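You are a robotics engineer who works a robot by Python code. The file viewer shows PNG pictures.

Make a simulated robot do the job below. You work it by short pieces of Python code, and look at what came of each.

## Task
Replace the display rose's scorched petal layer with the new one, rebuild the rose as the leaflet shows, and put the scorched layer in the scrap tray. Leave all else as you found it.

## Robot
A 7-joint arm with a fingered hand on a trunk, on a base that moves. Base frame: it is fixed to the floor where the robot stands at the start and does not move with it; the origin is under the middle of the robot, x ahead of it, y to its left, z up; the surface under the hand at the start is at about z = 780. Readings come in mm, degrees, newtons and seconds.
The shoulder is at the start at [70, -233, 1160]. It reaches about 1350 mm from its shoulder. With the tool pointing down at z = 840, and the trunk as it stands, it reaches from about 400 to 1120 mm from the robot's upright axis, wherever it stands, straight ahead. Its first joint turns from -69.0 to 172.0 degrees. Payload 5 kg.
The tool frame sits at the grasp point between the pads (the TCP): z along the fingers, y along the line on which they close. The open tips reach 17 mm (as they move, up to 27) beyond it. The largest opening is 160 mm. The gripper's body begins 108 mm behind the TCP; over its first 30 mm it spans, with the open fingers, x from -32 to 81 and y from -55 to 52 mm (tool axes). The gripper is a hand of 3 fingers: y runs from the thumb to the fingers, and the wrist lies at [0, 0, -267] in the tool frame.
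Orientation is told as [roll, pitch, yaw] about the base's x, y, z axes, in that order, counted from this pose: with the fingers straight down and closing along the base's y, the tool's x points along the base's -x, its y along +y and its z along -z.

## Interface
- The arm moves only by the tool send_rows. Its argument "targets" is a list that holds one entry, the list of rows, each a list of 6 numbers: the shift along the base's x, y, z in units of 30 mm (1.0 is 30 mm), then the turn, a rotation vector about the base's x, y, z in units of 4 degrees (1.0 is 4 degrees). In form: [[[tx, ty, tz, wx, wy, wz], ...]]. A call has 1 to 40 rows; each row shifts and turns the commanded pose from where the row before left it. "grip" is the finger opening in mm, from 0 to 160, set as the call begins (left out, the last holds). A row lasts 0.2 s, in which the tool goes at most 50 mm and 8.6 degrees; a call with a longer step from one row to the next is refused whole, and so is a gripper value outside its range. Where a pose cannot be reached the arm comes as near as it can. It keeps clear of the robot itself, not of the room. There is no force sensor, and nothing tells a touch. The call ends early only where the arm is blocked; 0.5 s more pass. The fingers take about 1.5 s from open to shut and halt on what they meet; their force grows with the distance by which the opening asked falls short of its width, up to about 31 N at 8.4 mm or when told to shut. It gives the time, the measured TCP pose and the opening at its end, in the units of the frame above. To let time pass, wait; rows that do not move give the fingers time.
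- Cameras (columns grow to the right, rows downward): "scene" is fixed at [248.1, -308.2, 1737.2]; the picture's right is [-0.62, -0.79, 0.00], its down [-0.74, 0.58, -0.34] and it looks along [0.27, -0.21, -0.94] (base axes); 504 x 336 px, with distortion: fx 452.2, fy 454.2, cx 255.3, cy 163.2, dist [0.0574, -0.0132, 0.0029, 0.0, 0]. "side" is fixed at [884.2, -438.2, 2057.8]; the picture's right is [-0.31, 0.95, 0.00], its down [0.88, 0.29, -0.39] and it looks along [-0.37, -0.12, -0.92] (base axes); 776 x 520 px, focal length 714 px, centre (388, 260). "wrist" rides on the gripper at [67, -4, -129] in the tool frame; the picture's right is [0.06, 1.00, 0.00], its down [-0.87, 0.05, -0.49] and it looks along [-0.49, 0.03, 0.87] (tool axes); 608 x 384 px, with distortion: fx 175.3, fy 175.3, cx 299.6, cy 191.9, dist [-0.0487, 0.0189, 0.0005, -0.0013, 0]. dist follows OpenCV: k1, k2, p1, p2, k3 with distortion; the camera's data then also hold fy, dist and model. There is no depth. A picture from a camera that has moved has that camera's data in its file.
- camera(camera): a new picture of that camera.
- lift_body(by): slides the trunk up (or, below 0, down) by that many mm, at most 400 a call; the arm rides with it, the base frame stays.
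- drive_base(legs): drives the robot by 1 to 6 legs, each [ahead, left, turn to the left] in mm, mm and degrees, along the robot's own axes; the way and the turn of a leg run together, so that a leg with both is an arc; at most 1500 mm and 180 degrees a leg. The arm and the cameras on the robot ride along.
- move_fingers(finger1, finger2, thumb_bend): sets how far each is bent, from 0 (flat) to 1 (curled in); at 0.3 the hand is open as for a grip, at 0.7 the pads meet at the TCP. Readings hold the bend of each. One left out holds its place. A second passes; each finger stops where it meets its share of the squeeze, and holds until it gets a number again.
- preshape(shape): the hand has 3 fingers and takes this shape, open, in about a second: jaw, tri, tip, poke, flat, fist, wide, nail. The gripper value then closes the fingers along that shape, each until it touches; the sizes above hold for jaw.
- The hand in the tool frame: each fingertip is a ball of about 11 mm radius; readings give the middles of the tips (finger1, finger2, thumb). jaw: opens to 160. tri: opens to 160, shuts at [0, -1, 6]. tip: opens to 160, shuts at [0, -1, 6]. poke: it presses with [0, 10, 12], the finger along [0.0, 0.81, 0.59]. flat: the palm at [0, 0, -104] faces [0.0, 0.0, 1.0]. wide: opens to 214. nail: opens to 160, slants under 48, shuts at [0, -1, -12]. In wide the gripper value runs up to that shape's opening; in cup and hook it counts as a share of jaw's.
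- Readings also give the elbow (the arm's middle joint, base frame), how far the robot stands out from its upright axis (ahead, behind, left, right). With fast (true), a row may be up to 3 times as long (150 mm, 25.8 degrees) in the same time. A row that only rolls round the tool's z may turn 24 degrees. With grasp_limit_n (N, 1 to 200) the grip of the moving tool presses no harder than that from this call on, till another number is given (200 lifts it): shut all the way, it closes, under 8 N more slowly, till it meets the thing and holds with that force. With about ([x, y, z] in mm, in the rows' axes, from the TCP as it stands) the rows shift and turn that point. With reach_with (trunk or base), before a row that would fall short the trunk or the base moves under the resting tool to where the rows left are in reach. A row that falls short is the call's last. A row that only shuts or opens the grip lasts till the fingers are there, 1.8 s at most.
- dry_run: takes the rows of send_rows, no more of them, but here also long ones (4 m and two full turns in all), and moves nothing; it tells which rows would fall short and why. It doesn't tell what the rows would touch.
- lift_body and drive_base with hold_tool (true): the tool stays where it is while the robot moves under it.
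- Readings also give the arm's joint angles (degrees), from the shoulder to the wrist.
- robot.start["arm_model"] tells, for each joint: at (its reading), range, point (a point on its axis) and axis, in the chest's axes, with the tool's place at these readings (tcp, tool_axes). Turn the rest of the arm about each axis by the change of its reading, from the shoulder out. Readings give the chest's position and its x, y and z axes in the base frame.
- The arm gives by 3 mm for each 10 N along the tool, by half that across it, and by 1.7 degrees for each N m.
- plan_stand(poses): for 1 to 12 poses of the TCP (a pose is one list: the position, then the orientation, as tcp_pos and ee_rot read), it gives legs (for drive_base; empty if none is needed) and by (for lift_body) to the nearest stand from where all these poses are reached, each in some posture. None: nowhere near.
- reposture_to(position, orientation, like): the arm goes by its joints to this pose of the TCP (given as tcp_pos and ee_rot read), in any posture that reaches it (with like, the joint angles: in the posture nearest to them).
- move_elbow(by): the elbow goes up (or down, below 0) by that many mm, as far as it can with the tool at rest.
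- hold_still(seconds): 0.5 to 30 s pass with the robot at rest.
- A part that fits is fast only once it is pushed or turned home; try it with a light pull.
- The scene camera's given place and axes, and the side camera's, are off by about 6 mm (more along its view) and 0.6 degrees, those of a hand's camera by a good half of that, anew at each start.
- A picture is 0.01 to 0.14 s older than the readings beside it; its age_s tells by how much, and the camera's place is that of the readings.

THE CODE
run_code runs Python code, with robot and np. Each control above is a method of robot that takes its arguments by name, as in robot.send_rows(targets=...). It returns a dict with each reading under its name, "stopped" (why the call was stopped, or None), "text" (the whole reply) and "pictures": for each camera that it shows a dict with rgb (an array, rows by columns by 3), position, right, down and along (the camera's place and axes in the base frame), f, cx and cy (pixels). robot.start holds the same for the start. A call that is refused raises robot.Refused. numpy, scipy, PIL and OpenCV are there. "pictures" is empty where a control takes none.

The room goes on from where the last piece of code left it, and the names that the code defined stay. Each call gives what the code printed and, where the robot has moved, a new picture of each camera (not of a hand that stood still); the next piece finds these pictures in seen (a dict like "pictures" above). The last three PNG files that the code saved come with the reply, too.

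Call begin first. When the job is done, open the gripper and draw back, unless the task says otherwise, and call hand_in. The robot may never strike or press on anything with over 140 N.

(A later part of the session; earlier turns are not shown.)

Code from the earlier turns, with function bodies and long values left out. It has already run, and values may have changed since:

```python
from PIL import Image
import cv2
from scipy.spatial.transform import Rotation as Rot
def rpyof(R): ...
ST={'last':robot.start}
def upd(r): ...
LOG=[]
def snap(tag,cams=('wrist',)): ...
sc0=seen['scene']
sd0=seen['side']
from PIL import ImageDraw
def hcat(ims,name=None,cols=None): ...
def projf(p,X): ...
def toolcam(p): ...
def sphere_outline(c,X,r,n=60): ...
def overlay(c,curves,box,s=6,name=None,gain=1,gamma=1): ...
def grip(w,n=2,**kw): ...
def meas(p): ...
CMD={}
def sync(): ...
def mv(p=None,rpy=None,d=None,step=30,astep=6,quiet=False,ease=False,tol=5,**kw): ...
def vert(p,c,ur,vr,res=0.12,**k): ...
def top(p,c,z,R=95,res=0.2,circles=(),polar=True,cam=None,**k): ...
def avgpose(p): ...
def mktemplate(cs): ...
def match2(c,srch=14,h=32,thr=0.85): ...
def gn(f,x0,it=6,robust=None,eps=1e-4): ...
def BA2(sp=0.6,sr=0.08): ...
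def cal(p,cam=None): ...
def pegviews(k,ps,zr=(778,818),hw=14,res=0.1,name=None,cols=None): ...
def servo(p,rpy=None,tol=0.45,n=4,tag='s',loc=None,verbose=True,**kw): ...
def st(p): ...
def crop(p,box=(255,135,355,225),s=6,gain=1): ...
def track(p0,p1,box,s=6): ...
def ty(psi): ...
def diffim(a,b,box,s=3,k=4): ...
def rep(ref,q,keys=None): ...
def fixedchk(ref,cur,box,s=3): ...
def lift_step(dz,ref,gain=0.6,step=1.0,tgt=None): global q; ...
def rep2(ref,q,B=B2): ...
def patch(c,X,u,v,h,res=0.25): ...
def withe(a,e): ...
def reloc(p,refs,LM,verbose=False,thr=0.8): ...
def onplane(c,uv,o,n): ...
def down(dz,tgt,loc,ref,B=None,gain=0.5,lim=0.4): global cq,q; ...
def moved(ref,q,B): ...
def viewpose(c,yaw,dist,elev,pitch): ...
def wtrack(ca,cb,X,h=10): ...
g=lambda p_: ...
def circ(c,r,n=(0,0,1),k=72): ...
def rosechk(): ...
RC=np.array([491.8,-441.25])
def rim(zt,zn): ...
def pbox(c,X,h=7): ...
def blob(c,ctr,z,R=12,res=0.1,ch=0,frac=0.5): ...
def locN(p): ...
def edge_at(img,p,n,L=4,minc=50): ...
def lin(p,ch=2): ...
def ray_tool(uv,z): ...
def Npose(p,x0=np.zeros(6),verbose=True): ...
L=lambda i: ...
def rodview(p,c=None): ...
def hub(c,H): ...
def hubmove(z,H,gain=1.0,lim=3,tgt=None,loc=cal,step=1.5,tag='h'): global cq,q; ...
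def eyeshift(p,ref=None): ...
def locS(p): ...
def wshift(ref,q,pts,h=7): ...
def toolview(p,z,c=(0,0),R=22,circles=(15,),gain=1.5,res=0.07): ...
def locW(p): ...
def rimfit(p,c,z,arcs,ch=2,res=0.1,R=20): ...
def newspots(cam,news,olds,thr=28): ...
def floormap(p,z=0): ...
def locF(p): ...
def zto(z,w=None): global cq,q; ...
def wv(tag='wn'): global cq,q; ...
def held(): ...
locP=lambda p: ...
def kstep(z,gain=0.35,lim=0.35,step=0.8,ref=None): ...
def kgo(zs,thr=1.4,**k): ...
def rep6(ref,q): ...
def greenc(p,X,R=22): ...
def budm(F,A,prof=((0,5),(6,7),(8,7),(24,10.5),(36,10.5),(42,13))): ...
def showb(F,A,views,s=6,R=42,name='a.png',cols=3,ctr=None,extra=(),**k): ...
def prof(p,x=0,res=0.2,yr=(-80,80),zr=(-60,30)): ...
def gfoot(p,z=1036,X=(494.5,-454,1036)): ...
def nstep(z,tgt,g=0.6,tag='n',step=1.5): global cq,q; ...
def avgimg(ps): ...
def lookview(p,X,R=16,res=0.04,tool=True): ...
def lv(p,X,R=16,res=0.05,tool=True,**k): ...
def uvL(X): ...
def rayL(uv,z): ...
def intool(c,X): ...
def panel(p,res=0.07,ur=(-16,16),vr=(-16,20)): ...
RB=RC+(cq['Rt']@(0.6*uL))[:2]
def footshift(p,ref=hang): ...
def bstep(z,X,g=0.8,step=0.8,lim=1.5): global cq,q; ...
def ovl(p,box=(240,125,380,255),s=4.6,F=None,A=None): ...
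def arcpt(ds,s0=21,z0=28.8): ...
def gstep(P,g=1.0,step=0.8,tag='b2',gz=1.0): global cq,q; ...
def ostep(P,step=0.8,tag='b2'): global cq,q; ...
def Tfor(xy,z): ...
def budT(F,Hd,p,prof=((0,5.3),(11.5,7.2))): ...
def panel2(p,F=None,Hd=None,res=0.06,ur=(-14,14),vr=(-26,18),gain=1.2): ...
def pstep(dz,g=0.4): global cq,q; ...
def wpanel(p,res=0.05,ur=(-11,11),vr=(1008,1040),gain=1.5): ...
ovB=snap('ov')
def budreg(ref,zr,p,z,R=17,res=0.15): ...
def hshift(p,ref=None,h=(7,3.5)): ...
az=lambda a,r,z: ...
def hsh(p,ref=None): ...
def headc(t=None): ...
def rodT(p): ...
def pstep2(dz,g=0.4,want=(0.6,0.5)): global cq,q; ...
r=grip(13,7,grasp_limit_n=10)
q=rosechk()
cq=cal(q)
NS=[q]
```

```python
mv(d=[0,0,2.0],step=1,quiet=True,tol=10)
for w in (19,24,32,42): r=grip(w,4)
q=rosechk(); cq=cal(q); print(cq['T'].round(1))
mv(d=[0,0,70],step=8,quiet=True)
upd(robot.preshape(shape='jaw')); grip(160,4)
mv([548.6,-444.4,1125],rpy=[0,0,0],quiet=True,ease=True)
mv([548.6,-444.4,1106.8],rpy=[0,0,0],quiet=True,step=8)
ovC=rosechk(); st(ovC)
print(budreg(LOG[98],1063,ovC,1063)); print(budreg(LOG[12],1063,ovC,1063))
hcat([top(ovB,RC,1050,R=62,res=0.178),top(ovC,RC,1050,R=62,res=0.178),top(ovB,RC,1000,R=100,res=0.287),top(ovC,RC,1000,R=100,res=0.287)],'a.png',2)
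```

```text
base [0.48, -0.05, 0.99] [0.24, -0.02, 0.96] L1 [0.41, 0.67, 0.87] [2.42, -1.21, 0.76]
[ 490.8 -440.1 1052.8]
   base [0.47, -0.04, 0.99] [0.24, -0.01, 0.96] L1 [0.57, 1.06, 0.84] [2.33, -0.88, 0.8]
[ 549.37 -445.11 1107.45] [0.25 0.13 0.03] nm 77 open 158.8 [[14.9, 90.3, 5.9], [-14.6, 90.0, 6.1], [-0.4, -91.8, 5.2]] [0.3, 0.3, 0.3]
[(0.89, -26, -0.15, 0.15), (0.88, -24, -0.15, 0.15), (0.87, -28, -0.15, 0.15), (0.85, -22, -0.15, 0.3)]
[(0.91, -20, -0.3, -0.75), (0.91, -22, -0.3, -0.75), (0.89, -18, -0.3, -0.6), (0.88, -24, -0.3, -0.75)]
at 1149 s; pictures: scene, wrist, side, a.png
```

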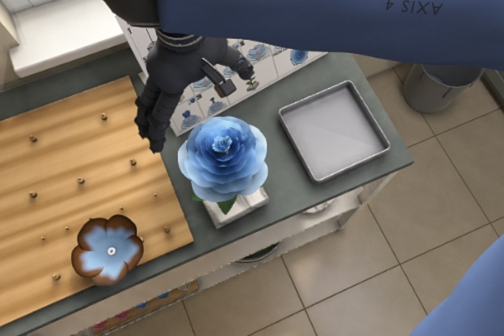

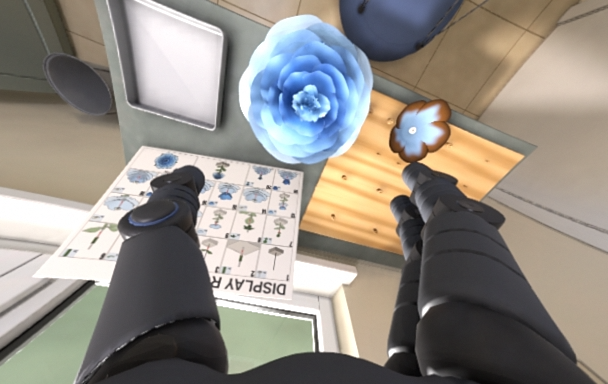

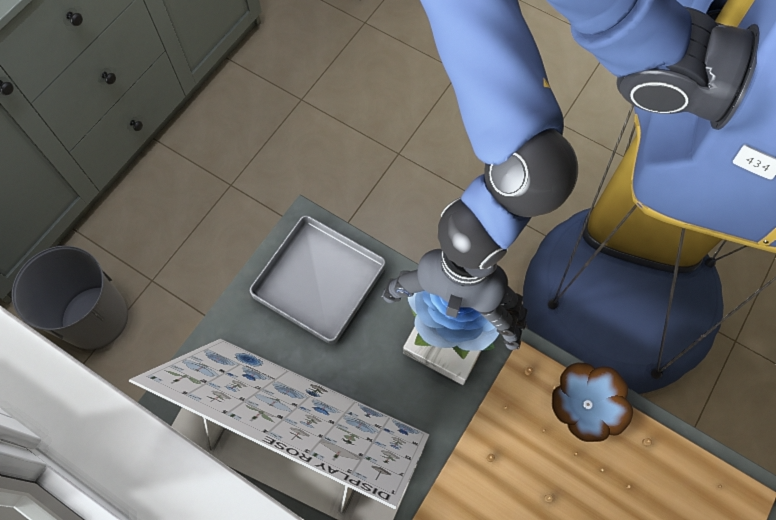

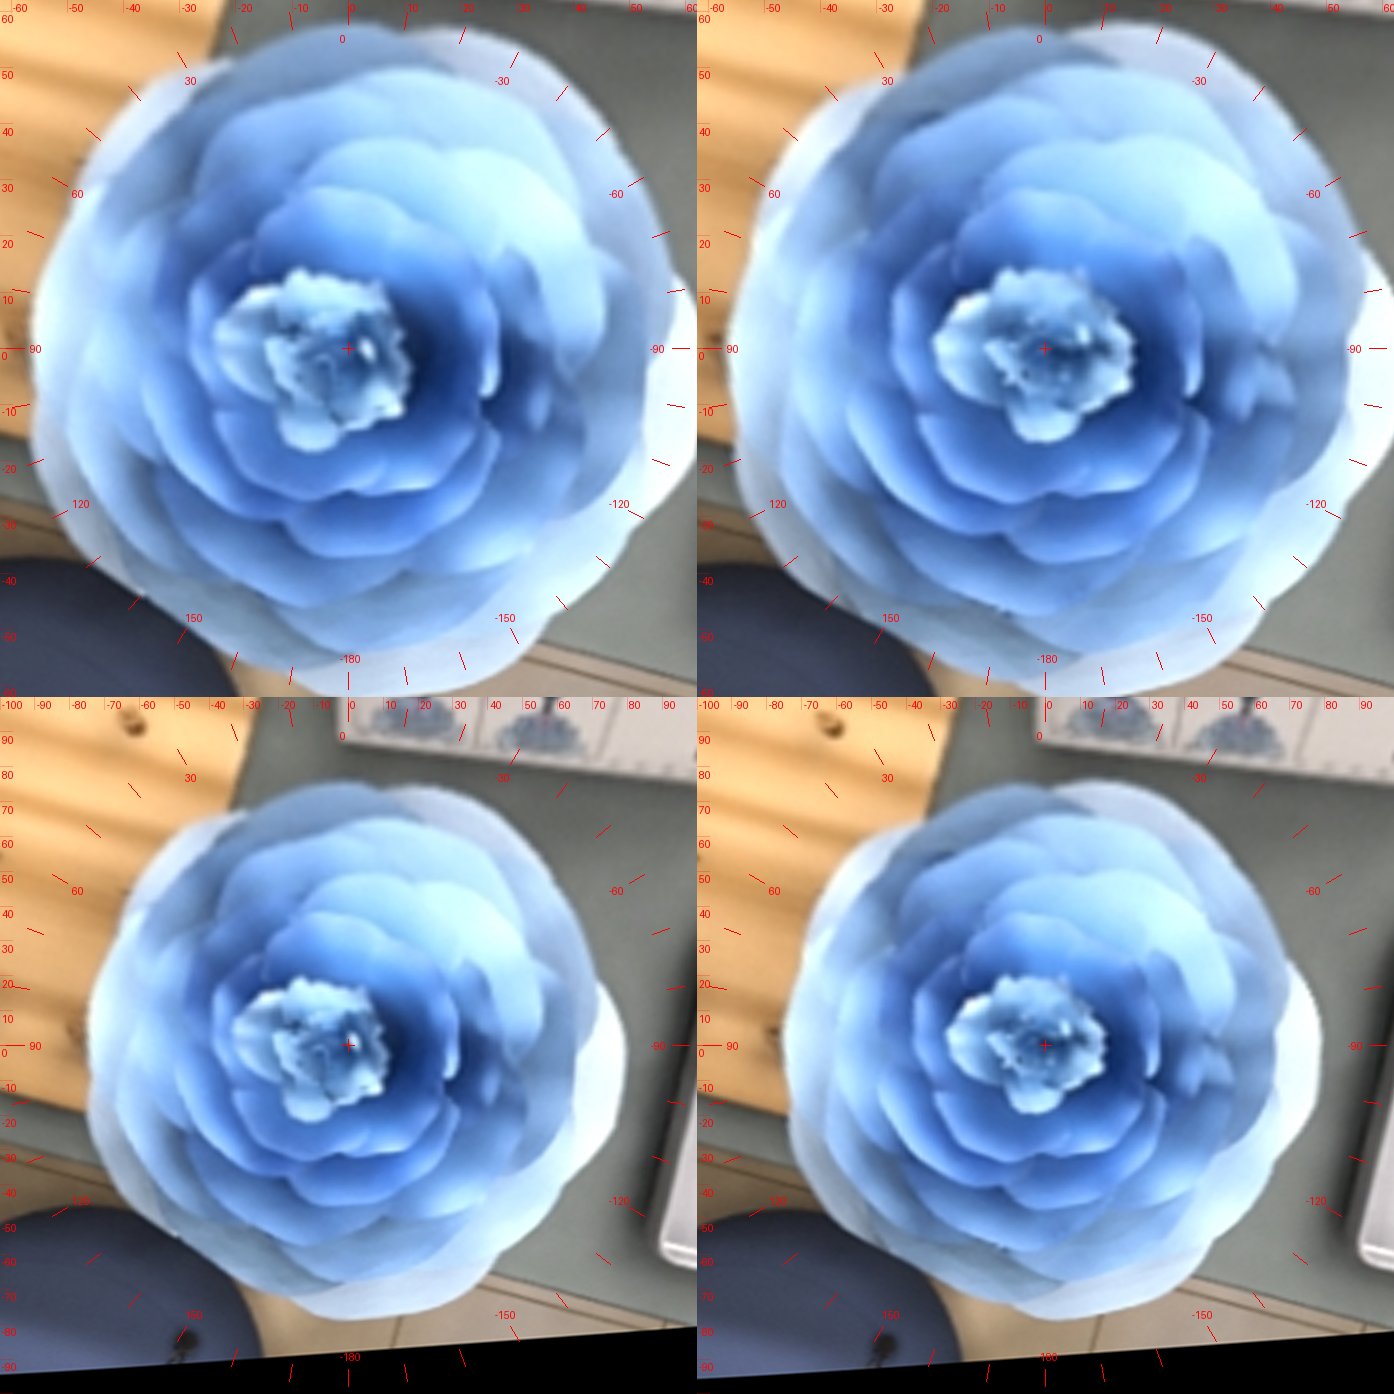

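```python
def polar(p,z,r0,r1,res=0.15,ctr=None,da=0.25):
    c=cal(p); ctr=RC if ctr is None else ctr; a=np.radians(np.arange(-180,180,da)); r=np.arange(r1,r0,-res)
    X=np.stack([ctr[0]+r[:,None]*np.cos(a),ctr[1]+r[:,None]*np.sin(a),np.full((len(r),len(a)),float(z))],-1)
    uv=projf(c,X).astype(np.float32); return cv2.remap(p['rgb'],uv[...,0],uv[...,1],cv2.INTER_CUBIC)
def edges(a):
    g=cv2.GaussianBlur(a.astype(np.float32)[...,0]+a[...,1],(0,0),2.5); g=np.log(g+20)
    e=np.hypot(cv2.Sobel(g,cv2.CV_32F,1,0),cv2.Sobel(g,cv2.CV_32F,0,1)); e=np.sqrt(e); return e-e.mean(1,keepdims=True)
def rotest(ref,p,z,r0,r1):
    A=edges(polar(ref,z,r0,r1));B=edges(polar(p,z,r0,r1)); cc=np.fft.irfft((np.fft.rfft(B,axis=1)*np.conj(np.fft.rfft(A,axis=1))).sum(0))/np.sqrt((A*A).sum()*(B*B).sum())
    k=np.arange(-120,121); i=np.argmax(cc[k]); return float(k[i]*0.25),round(float(cc[k[i]]),2)
BANDS={'L6':(1053,21,28.5),'L5':(1049,30,38),'L4':(1040,41,50),'L3':(1026,53,62),'L2':(1010,64,72),'L1':(990,74,86)}
for nm,ref in (('orig12',LOG[12]),('log98',LOG[98]),('ovB',ovB)):
    print(nm,{k:rotest(ref,ovC,*v) for k,v in BANDS.items()})
def pstrip(p,lab):
    a=polar(p,1050,16,64,res=0.15); im=Image.fromarray(a); d=ImageDraw.Draw(im)
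    for x in range(-180,180,10):
        d.line([((x+180)*4,0),((x+180)*4,8)],fill=(255,0,0))
        if x%30==0: d.text(((x+180)*4+2,8),str(x),fill=(255,0,0))
    d.text((3,im.height-12),lab,fill=(255,0,0)); return im
hcat([pstrip(LOG[12],'orig'),pstrip(ovB,'before'),pstrip(ovC,'now')],'a.png',1)
```

```text
orig12 {'L6': (1.25, 0.73), 'L5': (15.5, 0.63), 'L4': (12.75, 0.57), 'L3': (11.75, 0.35), 'L2': (8.25, 0.47), 'L1': (7.0, 0.51)}
log98 {'L6': (3.75, 0.81), 'L5': (10.75, 0.83), 'L4': (11.75, 0.59), 'L3': (11.5, 0.35), 'L2': (7.75, 0.46), 'L1': (7.0, 0.51)}
ovB {'L6': (1.0, 0.48), 'L5': (5.5, 0.63), 'L4': (7.0, 0.67), 'L3': (7.25, 0.7), 'L2': (5.75, 0.81), 'L1': (5.0, 0.68)}
at 1149 s; pictures: a.png
```

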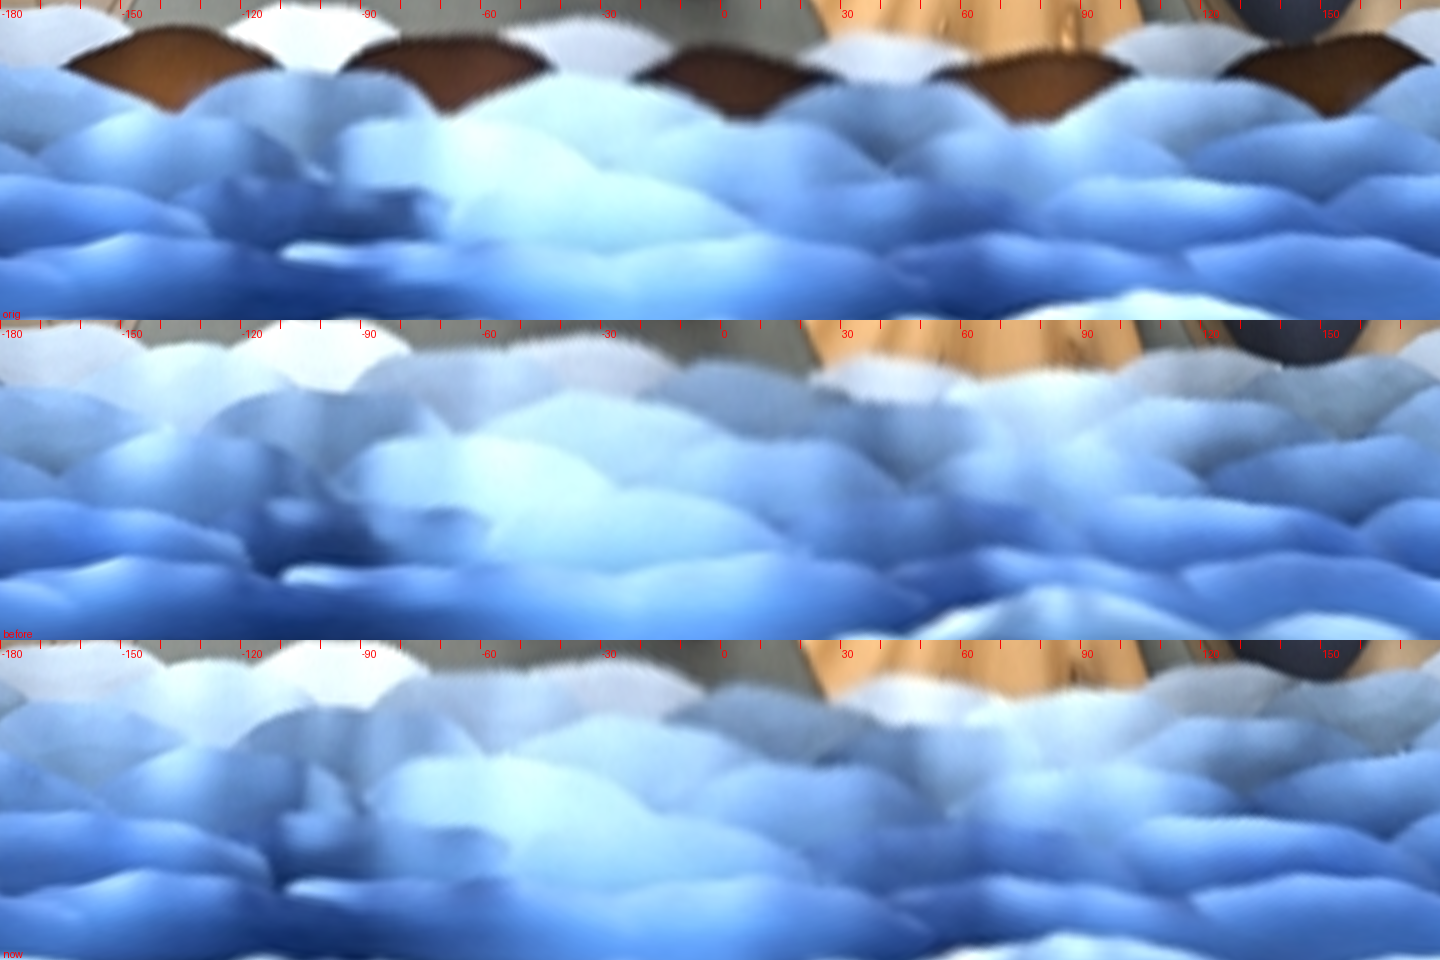

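```python
mv([510,-442,1125],rpy=[0,0,-11],quiet=True,ease=True)
upd(robot.preshape(shape='nail')); r=grip(37,10,grasp_limit_n=3); print(r['opening'],r['fingertips'])
RCn=RC+np.array([-0.2,-0.2])
mv([RCn[0],RCn[1],1090],quiet=True,step=12)
q=servo([RCn[0],RCn[1],1075],rpy=[0,0,-11],tol=0.5,n=2,step=4); cq=cal(q); NS=[]
def nstep2(z,tgt,g=0.6,step=1.5,yaw=None):
    global q,cq
    e=np.clip((tgt-cq['T'][:2])*g,-2,2)
    mv(d=[e[0],e[1],z-cq['T'][2]],rpy=None if yaw is None else Rot.from_euler('z',yaw,degrees=True).as_matrix()@CMD['R'],step=step,astep=1.0,quiet=True); q=snap('t'); cq=cal(q); r=ST['last']
    print('T',cq['T'].round(1),'cmd-T',(CMD['p']-cq['T']).round(1),rpyof(cq['Rt']).round(1),'nm',cq['nm'],r['opening'],r['fingertips']); return q
for z in (1064,1059,1056.5,1055):
    NS.append(nstep2(z,RCn,step=2.5))
hcat([crop(p,(240,120,380,260),4.6) for p in NS],'a.png',2)
```

```text
37.1 [[14.9, 28.5, -12.6], [-15.4, 29.0, -11.7], [0.2, -31.0, -12.4]]
  at [ 492.47 -442.8  1090.64] [ -0.04   0.23 -10.97] e [ -0.87   1.35 -15.64] nm 63
  at [ 491.91 -441.63 1074.12] [  0.24  -0.31 -10.94] e [-0.31  0.18  0.88] nm 63
  at [ 491.03 -440.5  1075.89] [ -0.17   0.02 -10.85] e [ 0.57 -0.95 -0.89] nm 64
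T [ 491.9 -441.1 1062.8] cmd-T [-1.1  0.6  0.5] [ -0.2   0.  -10.9] nm 60 37.1 [[14.9, 28.5, -12.6], [-15.4, 29.0, -11.7], [0.2, -31.0, -12.4]]
T [ 490.9 -442.  1059.6] cmd-T [-0.3  1.3 -0.1] [ -0.1  -0.  -10.9] nm 59 37.1 [[14.9, 28.5, -12.6], [-15.4, 29.0, -11.7], [0.2, -31.0, -12.4]]
T [ 491.4 -441.6 1056.2] cmd-T [-0.4  1.3  0.2] [ -0.2  -0.  -10.9] nm 55 37.1 [[14.9, 28.5, -12.6], [-15.4, 29.0, -11.7], [0.2, -31.0, -12.4]]
T [ 492.1 -441.  1055.8] cmd-T [-0.9  0.7 -0.6] [ -0.1   0.  -10.9] nm 55 37.1 [[14.9, 28.5, -12.6], [-15.4, 29.0, -11.7], [0.2, -31.0, -12.4]]
at 1163 s; pictures: scene, wrist, side, a.png
```

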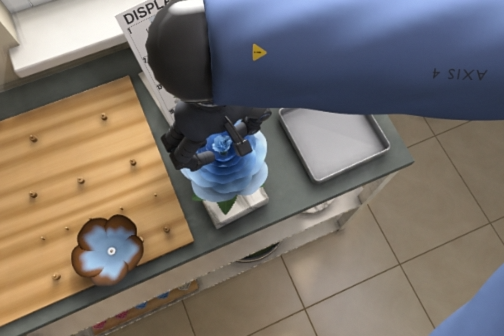

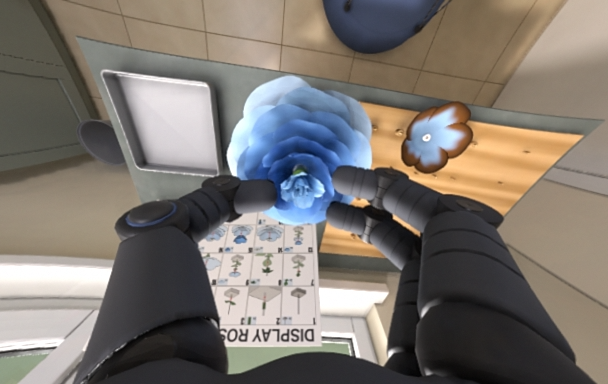

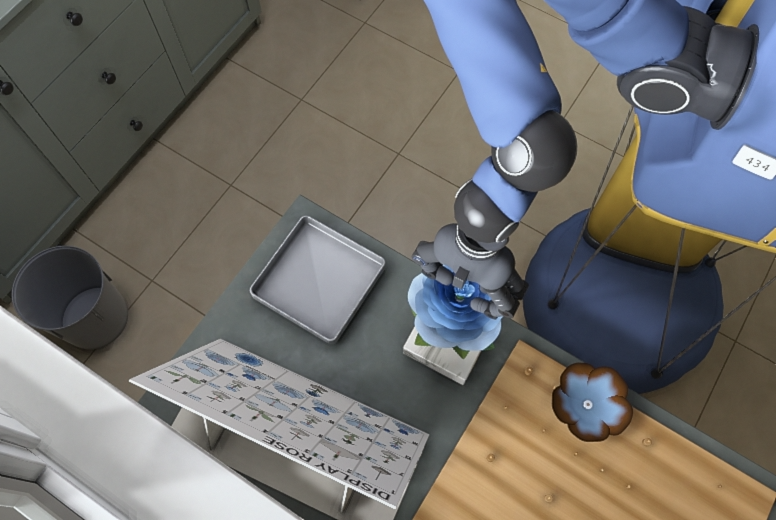

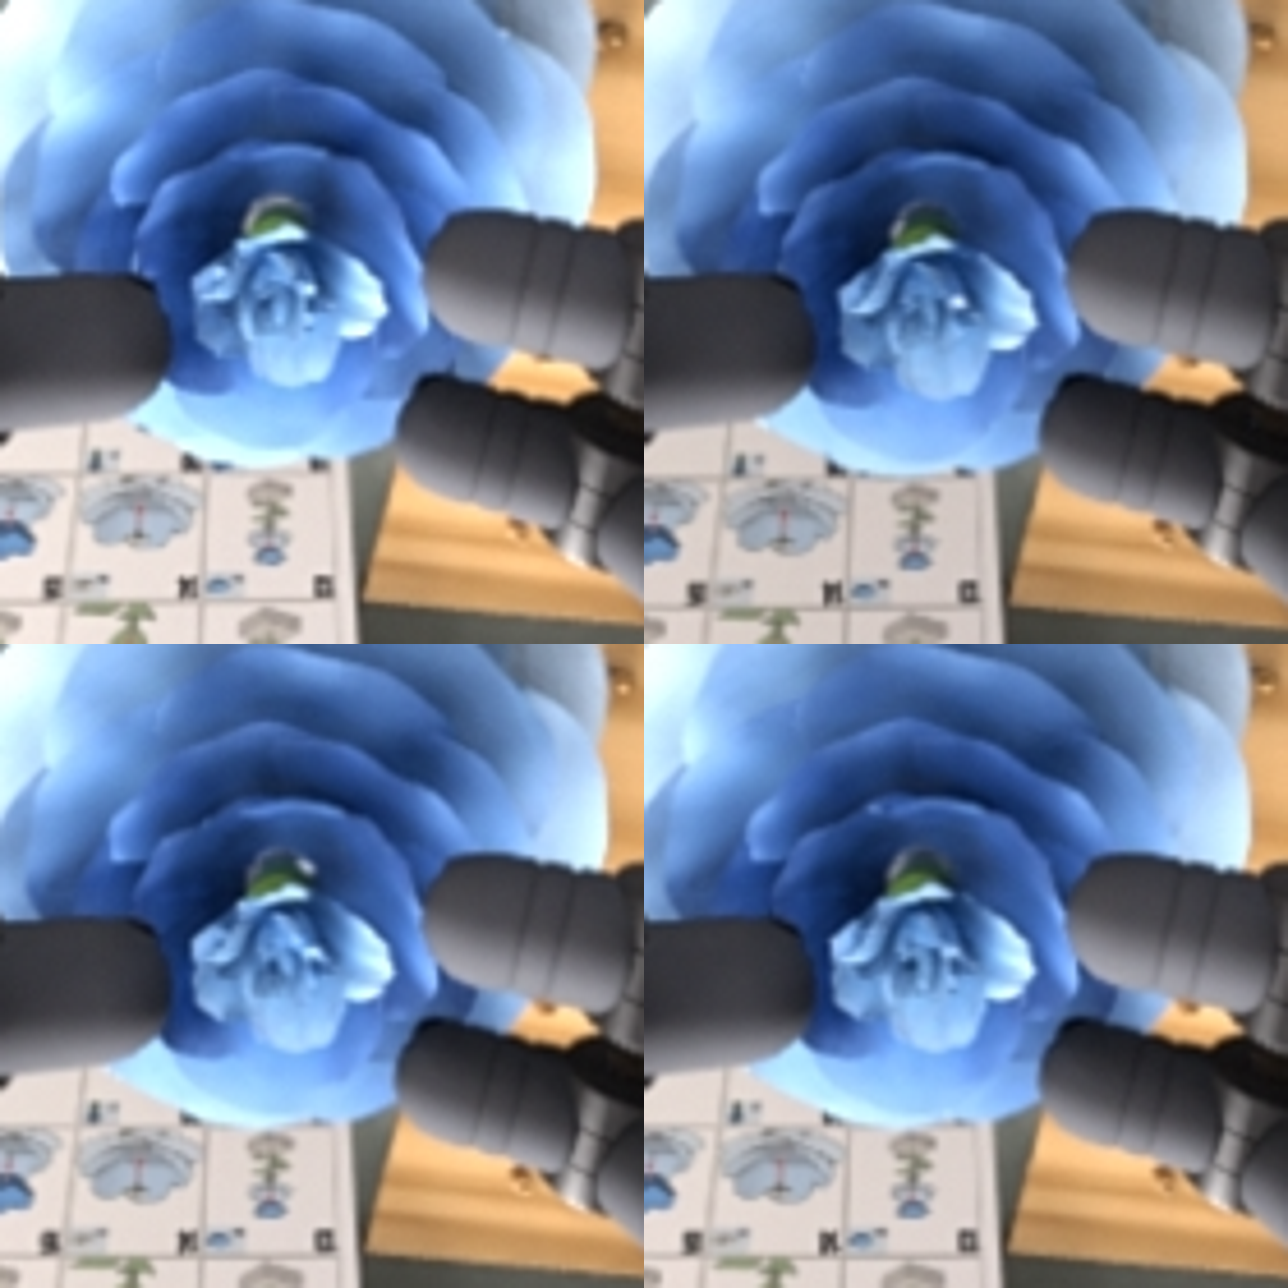

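```python
tref=q
def rotwin(ref,p,z,r0,r1,a0=128,a1=232):
    f=lambda x:np.roll(polar(x,z,r0,r1),720,1)
    A=edges(f(ref))[:,int(a0*4):int(a1*4)]; B=edges(f(p))[:,int((a0-25)*4):int((a1+25)*4)]
    r=cv2.matchTemplate(B,A,cv2.TM_CCOEFF_NORMED)[0]; i=int(np.argmax(r)); return float((i-100)*0.25),round(float(r[i]),2)
def rots(p,ref=None): return {k:rotwin(tref if ref is None else ref,p,*BANDS[k]) for k in ('L6','L5','L4','L3','L2')}
def pstrip2(p,lab):
    a=np.roll(polar(p,1052,17,50,res=0.2),720,1)[:,320:1120]; a=np.clip(a*1.35,0,255).astype(np.uint8); im=Image.fromarray(a); d=ImageDraw.Draw(im)
    for x in range(80,280,10): d.line([((x-80)*4,0),((x-80)*4,8)],fill=(255,0,0)); d.text(((x-80)*4+2,8),str(x),fill=(255,0,0))
    d.text((3,im.height-12),lab,fill=(255,0,0)); return im
NS=[tref]
NS.append(nstep2(1053.9,RCn,g=0.5,step=1)); print(rots(q))
for i in range(3):
    NS.append(nstep2(1053.5,RCn,g=0.5,step=1,yaw=4)); print(rots(q))
rosechk()
hcat([pstrip2(p,'%.1f %.1f'%(cal(p)['T'][2],p['rot'][2])) for p in NS],'a.png',1)
```

```text
T [ 491.9 -441.9 1053.6] cmd-T [-1.   1.4 -0.3] [ -0.1   0.  -10.9] nm 55 37.1 [[14.9, 28.5, -12.6], [-15.4, 29.0, -11.7], [0.2, -31.0, -12.4]]
{'L6': (0.5, 0.9), 'L5': (0.0, 0.91), 'L4': (0.5, 0.85), 'L3': (0.25, 0.94), 'L2': (0.25, 0.95)}
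T [ 492.1 -440.7 1053.8] cmd-T [-1.3  0.4 -0.7] [ 0.   0.3 -7.1] nm 46 37.1 [[14.9, 28.5, -12.6], [-15.4, 29.0, -11.7], [0.2, -31.0, -12.4]]
{'L6': (0.25, 0.8), 'L5': (0.0, 0.84), 'L4': (0.25, 0.81), 'L3': (0.0, 0.77), 'L2': (0.25, 0.88)}
T [ 491.4 -440.5 1053.2] cmd-T [-0.9 -0.2 -0.4] [ 0.   0.2 -3.3] nm 42 37.0 [[14.9, 28.5, -12.6], [-15.4, 29.0, -11.7], [0.2, -31.0, -12.4]]
{'L6': (-0.25, 0.65), 'L5': (0.0, 0.78), 'L4': (-0.5, 0.71), 'L3': (0.25, 0.71), 'L2': (0.75, 0.86)}
T [ 491.4 -442.7 1053.9] cmd-T [-0.7  1.6 -0.8] [0.  0.1 0.7] nm 46 37.0 [[14.9, 28.5, -12.6], [-15.4, 29.0, -11.7], [0.2, -31.0, -12.4]]
{'L6': (-3.5, 0.41), 'L5': (1.5, 0.48), 'L4': (-1.5, 0.58), 'L3': (0.75, 0.54), 'L2': (1.0, 0.57)}
   base [0.47, -0.04, 0.99] [0.24, -0.02, 0.96] L1 [0.53, 1.05, 0.84] [2.42, -1.08, 0.77]
at 1167 s; pictures: scene, wrist, side, a.png
```

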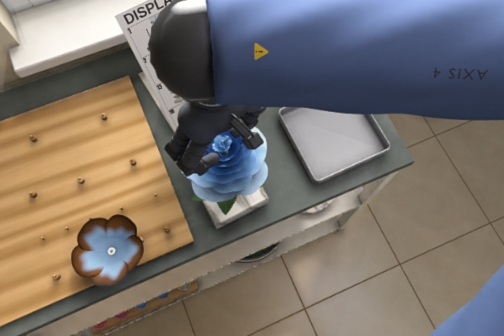

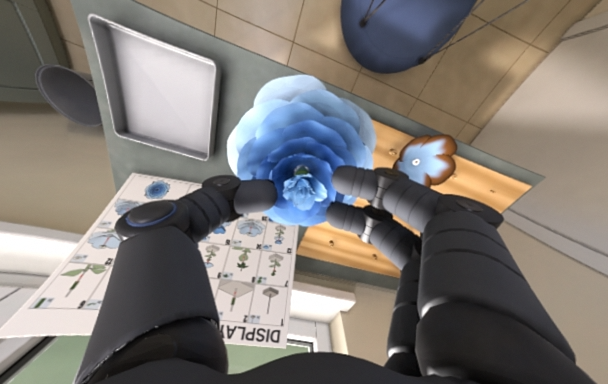

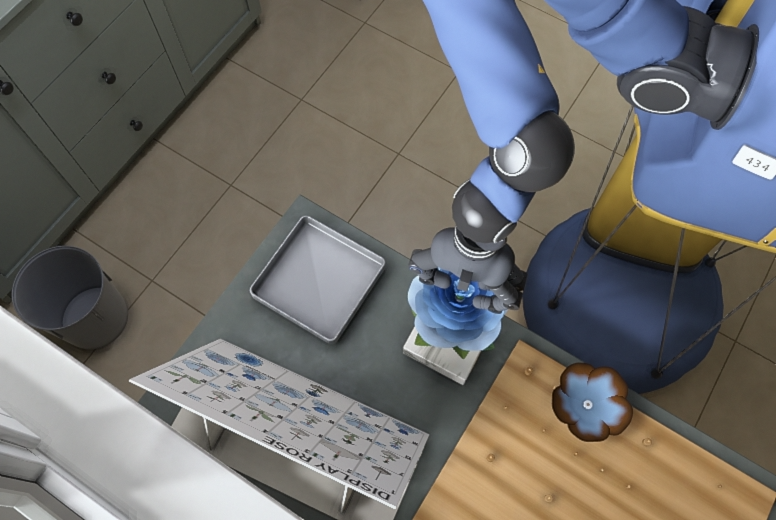

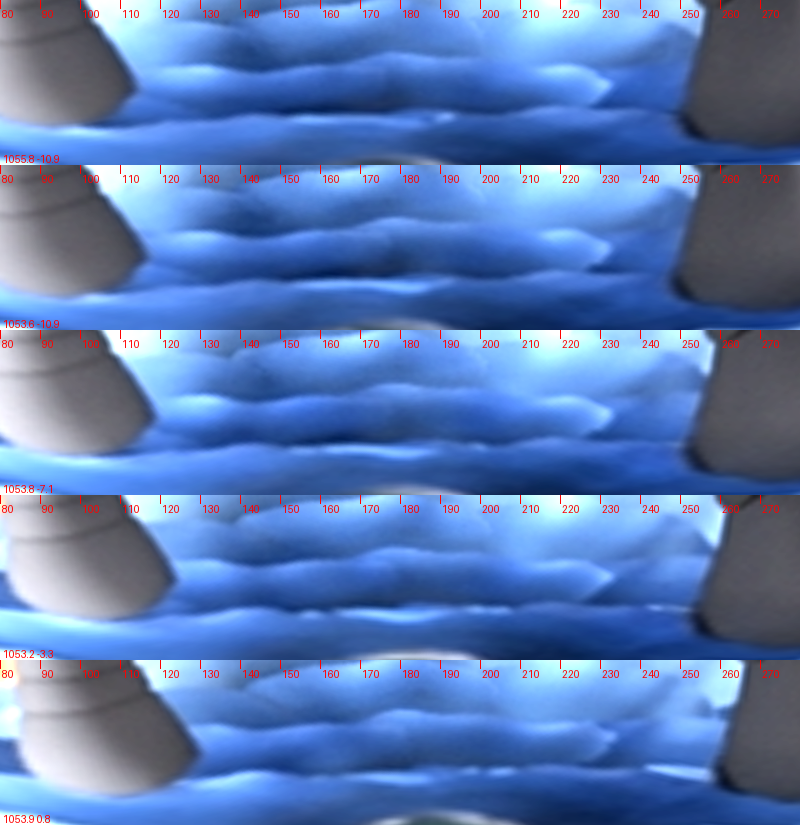

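```python
hcat([top(p,RC,1052,R=45,res=0.13,circles=(27,),gain=1.3) for p in (NS[1],NS[2],NS[3],NS[4])],'a.png',2)
```

```text
at 1167 s; pictures: a.png
```

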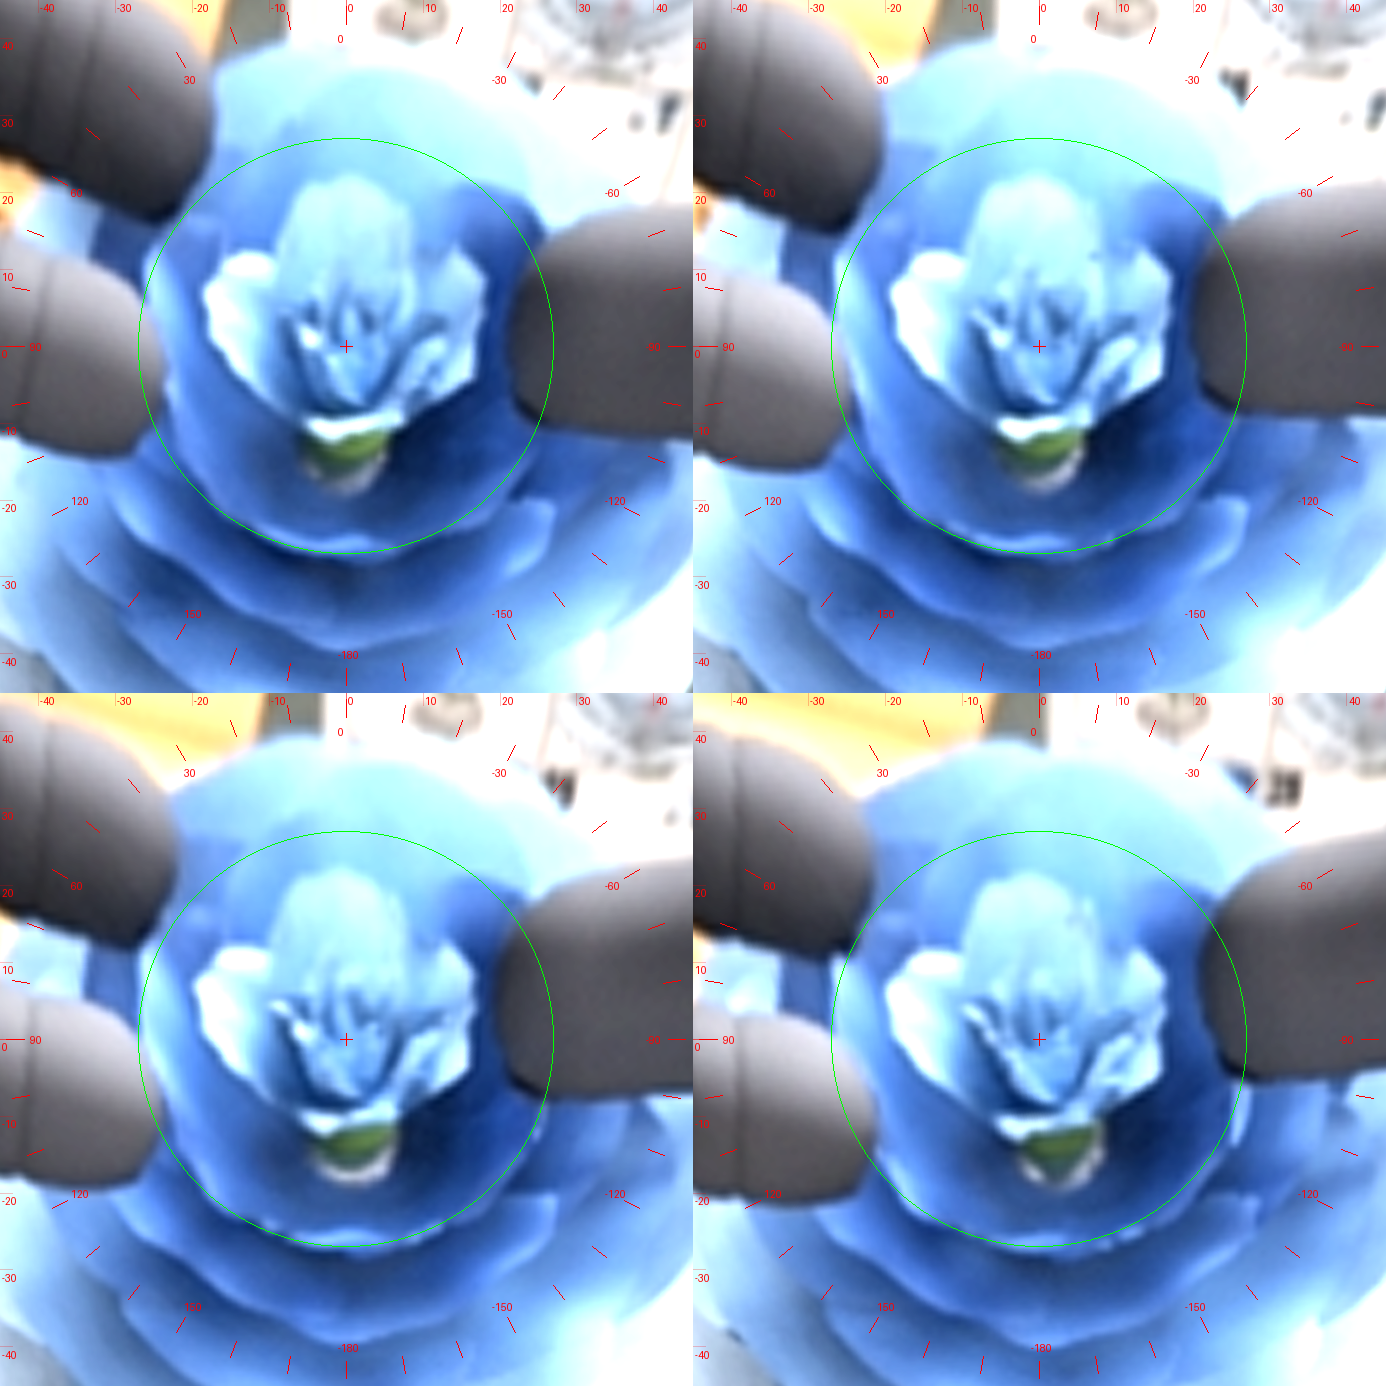

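```python
NS=[q]
for i in range(3):
    pv=q; NS.append(nstep2(1053.3,RCn,g=0.5,step=1,yaw=4)); print({k:rotwin(pv,q,*BANDS[k],a0=150,a1=255) for k in ('L6','L5','L4','L3')})
rosechk()
hcat([top(p,RC,1052,R=45,res=0.13,circles=(27,),gain=1.3) for p in NS],'a.png',2)
```

```text
T [ 491.3 -440.8 1052.8] cmd-T [-0.6  0.3 -0.3] [ 0. -0.  5.] nm 46 37.0 [[14.9, 28.5, -12.6], [-15.4, 29.0, -11.7], [0.2, -31.0, -12.4]]
{'L6': (-0.25, 0.61), 'L5': (2.0, 0.61), 'L4': (3.0, 0.66), 'L3': (1.75, 0.71)}
T [ 491.3 -441.4 1054.1] cmd-T [-0.4  0.6 -1.1] [-0.1 -0.1  9. ] nm 47 37.0 [[14.9, 28.5, -12.6], [-15.4, 29.0, -11.7], [0.2, -31.0, -12.4]]
{'L6': (2.25, 0.66), 'L5': (3.0, 0.7), 'L4': (2.25, 0.72), 'L3': (1.5, 0.88)}
T [ 491.  -441.7 1054. ] cmd-T [ 0.1  0.8 -1.8] [ 0.2  0.1 12.9] nm 46 37.0 [[14.9, 28.5, -12.6], [-15.4, 29.0, -11.7], [-0.4, -30.4, -12.8]]
{'L6': (3.5, 0.87), 'L5': (2.25, 0.82), 'L4': (1.5, 0.9), 'L3': (1.25, 0.94)}
   base [0.95, -0.16, 0.98] [0.22, 0.01, 0.95] L1 [0.89, 1.24, 0.81] None
at 1172 s; pictures: scene, wrist, side, a.png
```

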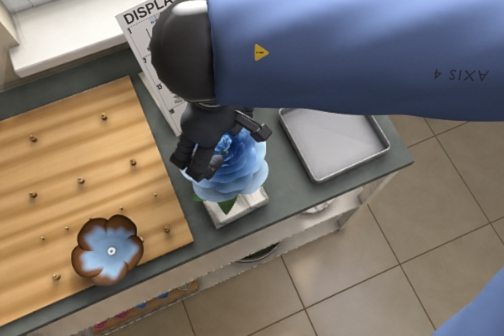

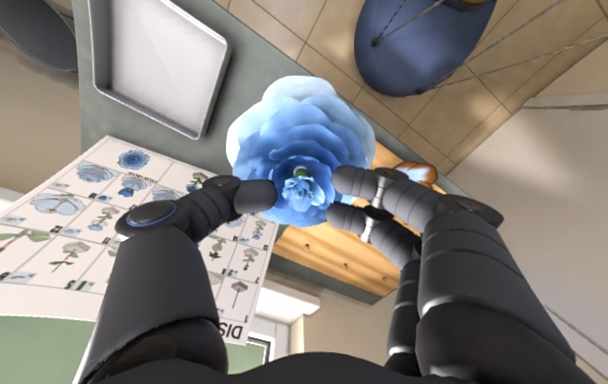

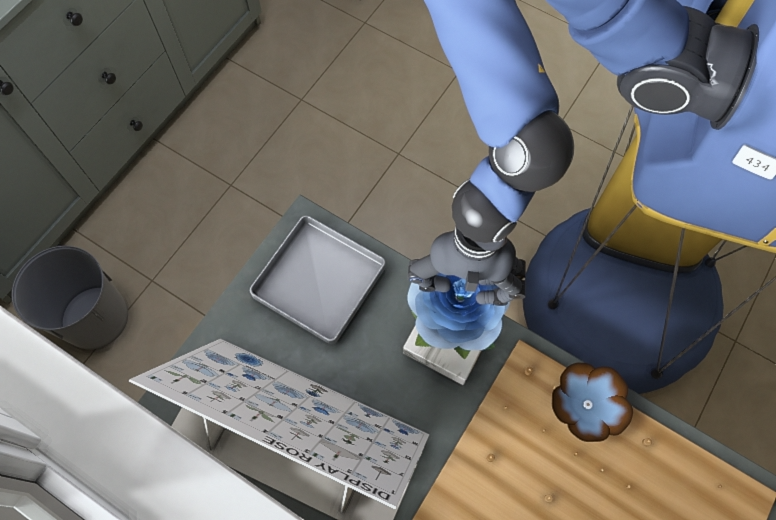

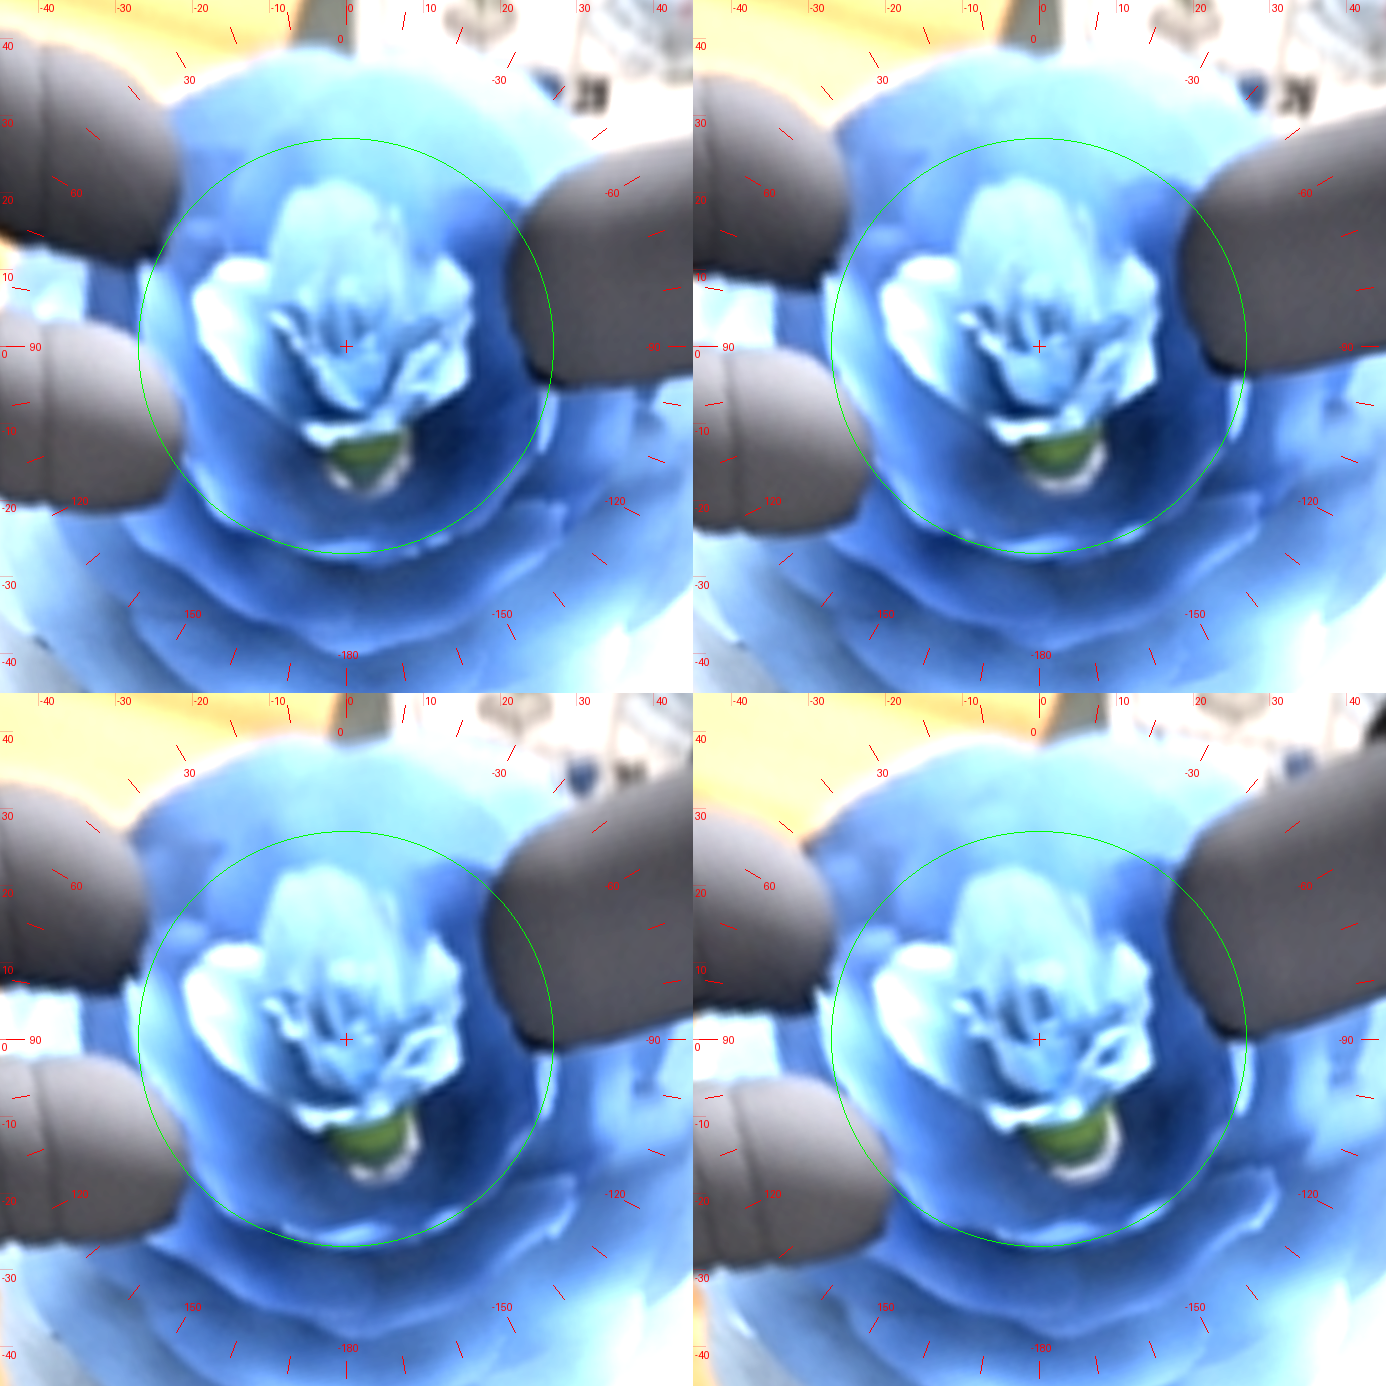

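```python
mv(d=[0,0,6],step=1.5,quiet=True); rosechk()
mv(d=[0,0,65],step=10,quiet=True)
grip(120,4)
mv([548.6,-444.4,1125],rpy=[0,0,0],quiet=True,ease=True)
mv([548.6,-444.4,1106.8],rpy=[0,0,0],quiet=True,step=8)
ovD=rosechk(); st(ovD)
for nm,ref in (('orig12',LOG[12]),('ovC',ovC)):
    print(nm,{k:rotest(ref,ovD,*v) for k,v in BANDS.items()})
print(budreg(ovC,1063,ovD,1063))
hcat([pstrip(LOG[12],'orig'),pstrip(ovC,'before'),pstrip(ovD,'now')],'a.png',1)
pp=snap('d',('scene','side'))
hcat([crop(sc0,(185,175,285,240),6.5),crop(pp['scene'],(185,175,285,240),6.5),crop(sd0,(395,325,495,390),6.5),crop(pp['side'],(395,325,495,390),6.5)],'b.png',2)
```

```text
base [0.97, -0.17, 0.98] [0.22, 0.01, 0.95] L1 [0.91, 1.18, 0.82] None
   base [0.97, -0.16, 0.98] [0.21, 0.0, 0.95] L1 [1.01, 1.05, 0.82] None
[ 549.15 -445.64 1107.96] [0.34 0.07 0.28] nm 65 open 117.8 [[15.0, 71.5, 5.5], [-15.6, 71.1, 6.3], [0.3, -71.7, 4.8]] [0.4, 0.4, 0.41]
orig12 {'L6': (9.75, 0.71), 'L5': (21.0, 0.6), 'L4': (18.5, 0.51), 'L3': (15.75, 0.32), 'L2': (11.75, 0.43), 'L1': (10.75, 0.49)}
ovC {'L6': (8.25, 0.73), 'L5': (5.5, 0.74), 'L4': (4.5, 0.7), 'L3': (3.75, 0.8), 'L2': (2.5, 0.88), 'L1': (1.0, 0.86)}
[(0.99, 0, 0.6, 0.0), (0.97, 2, 0.6, 0.0), (0.97, -2, 0.45, 0.0), (0.93, 4, 0.6, 0.15)]
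at 1179 s; pictures: scene, wrist, side, a.png, b.png
```

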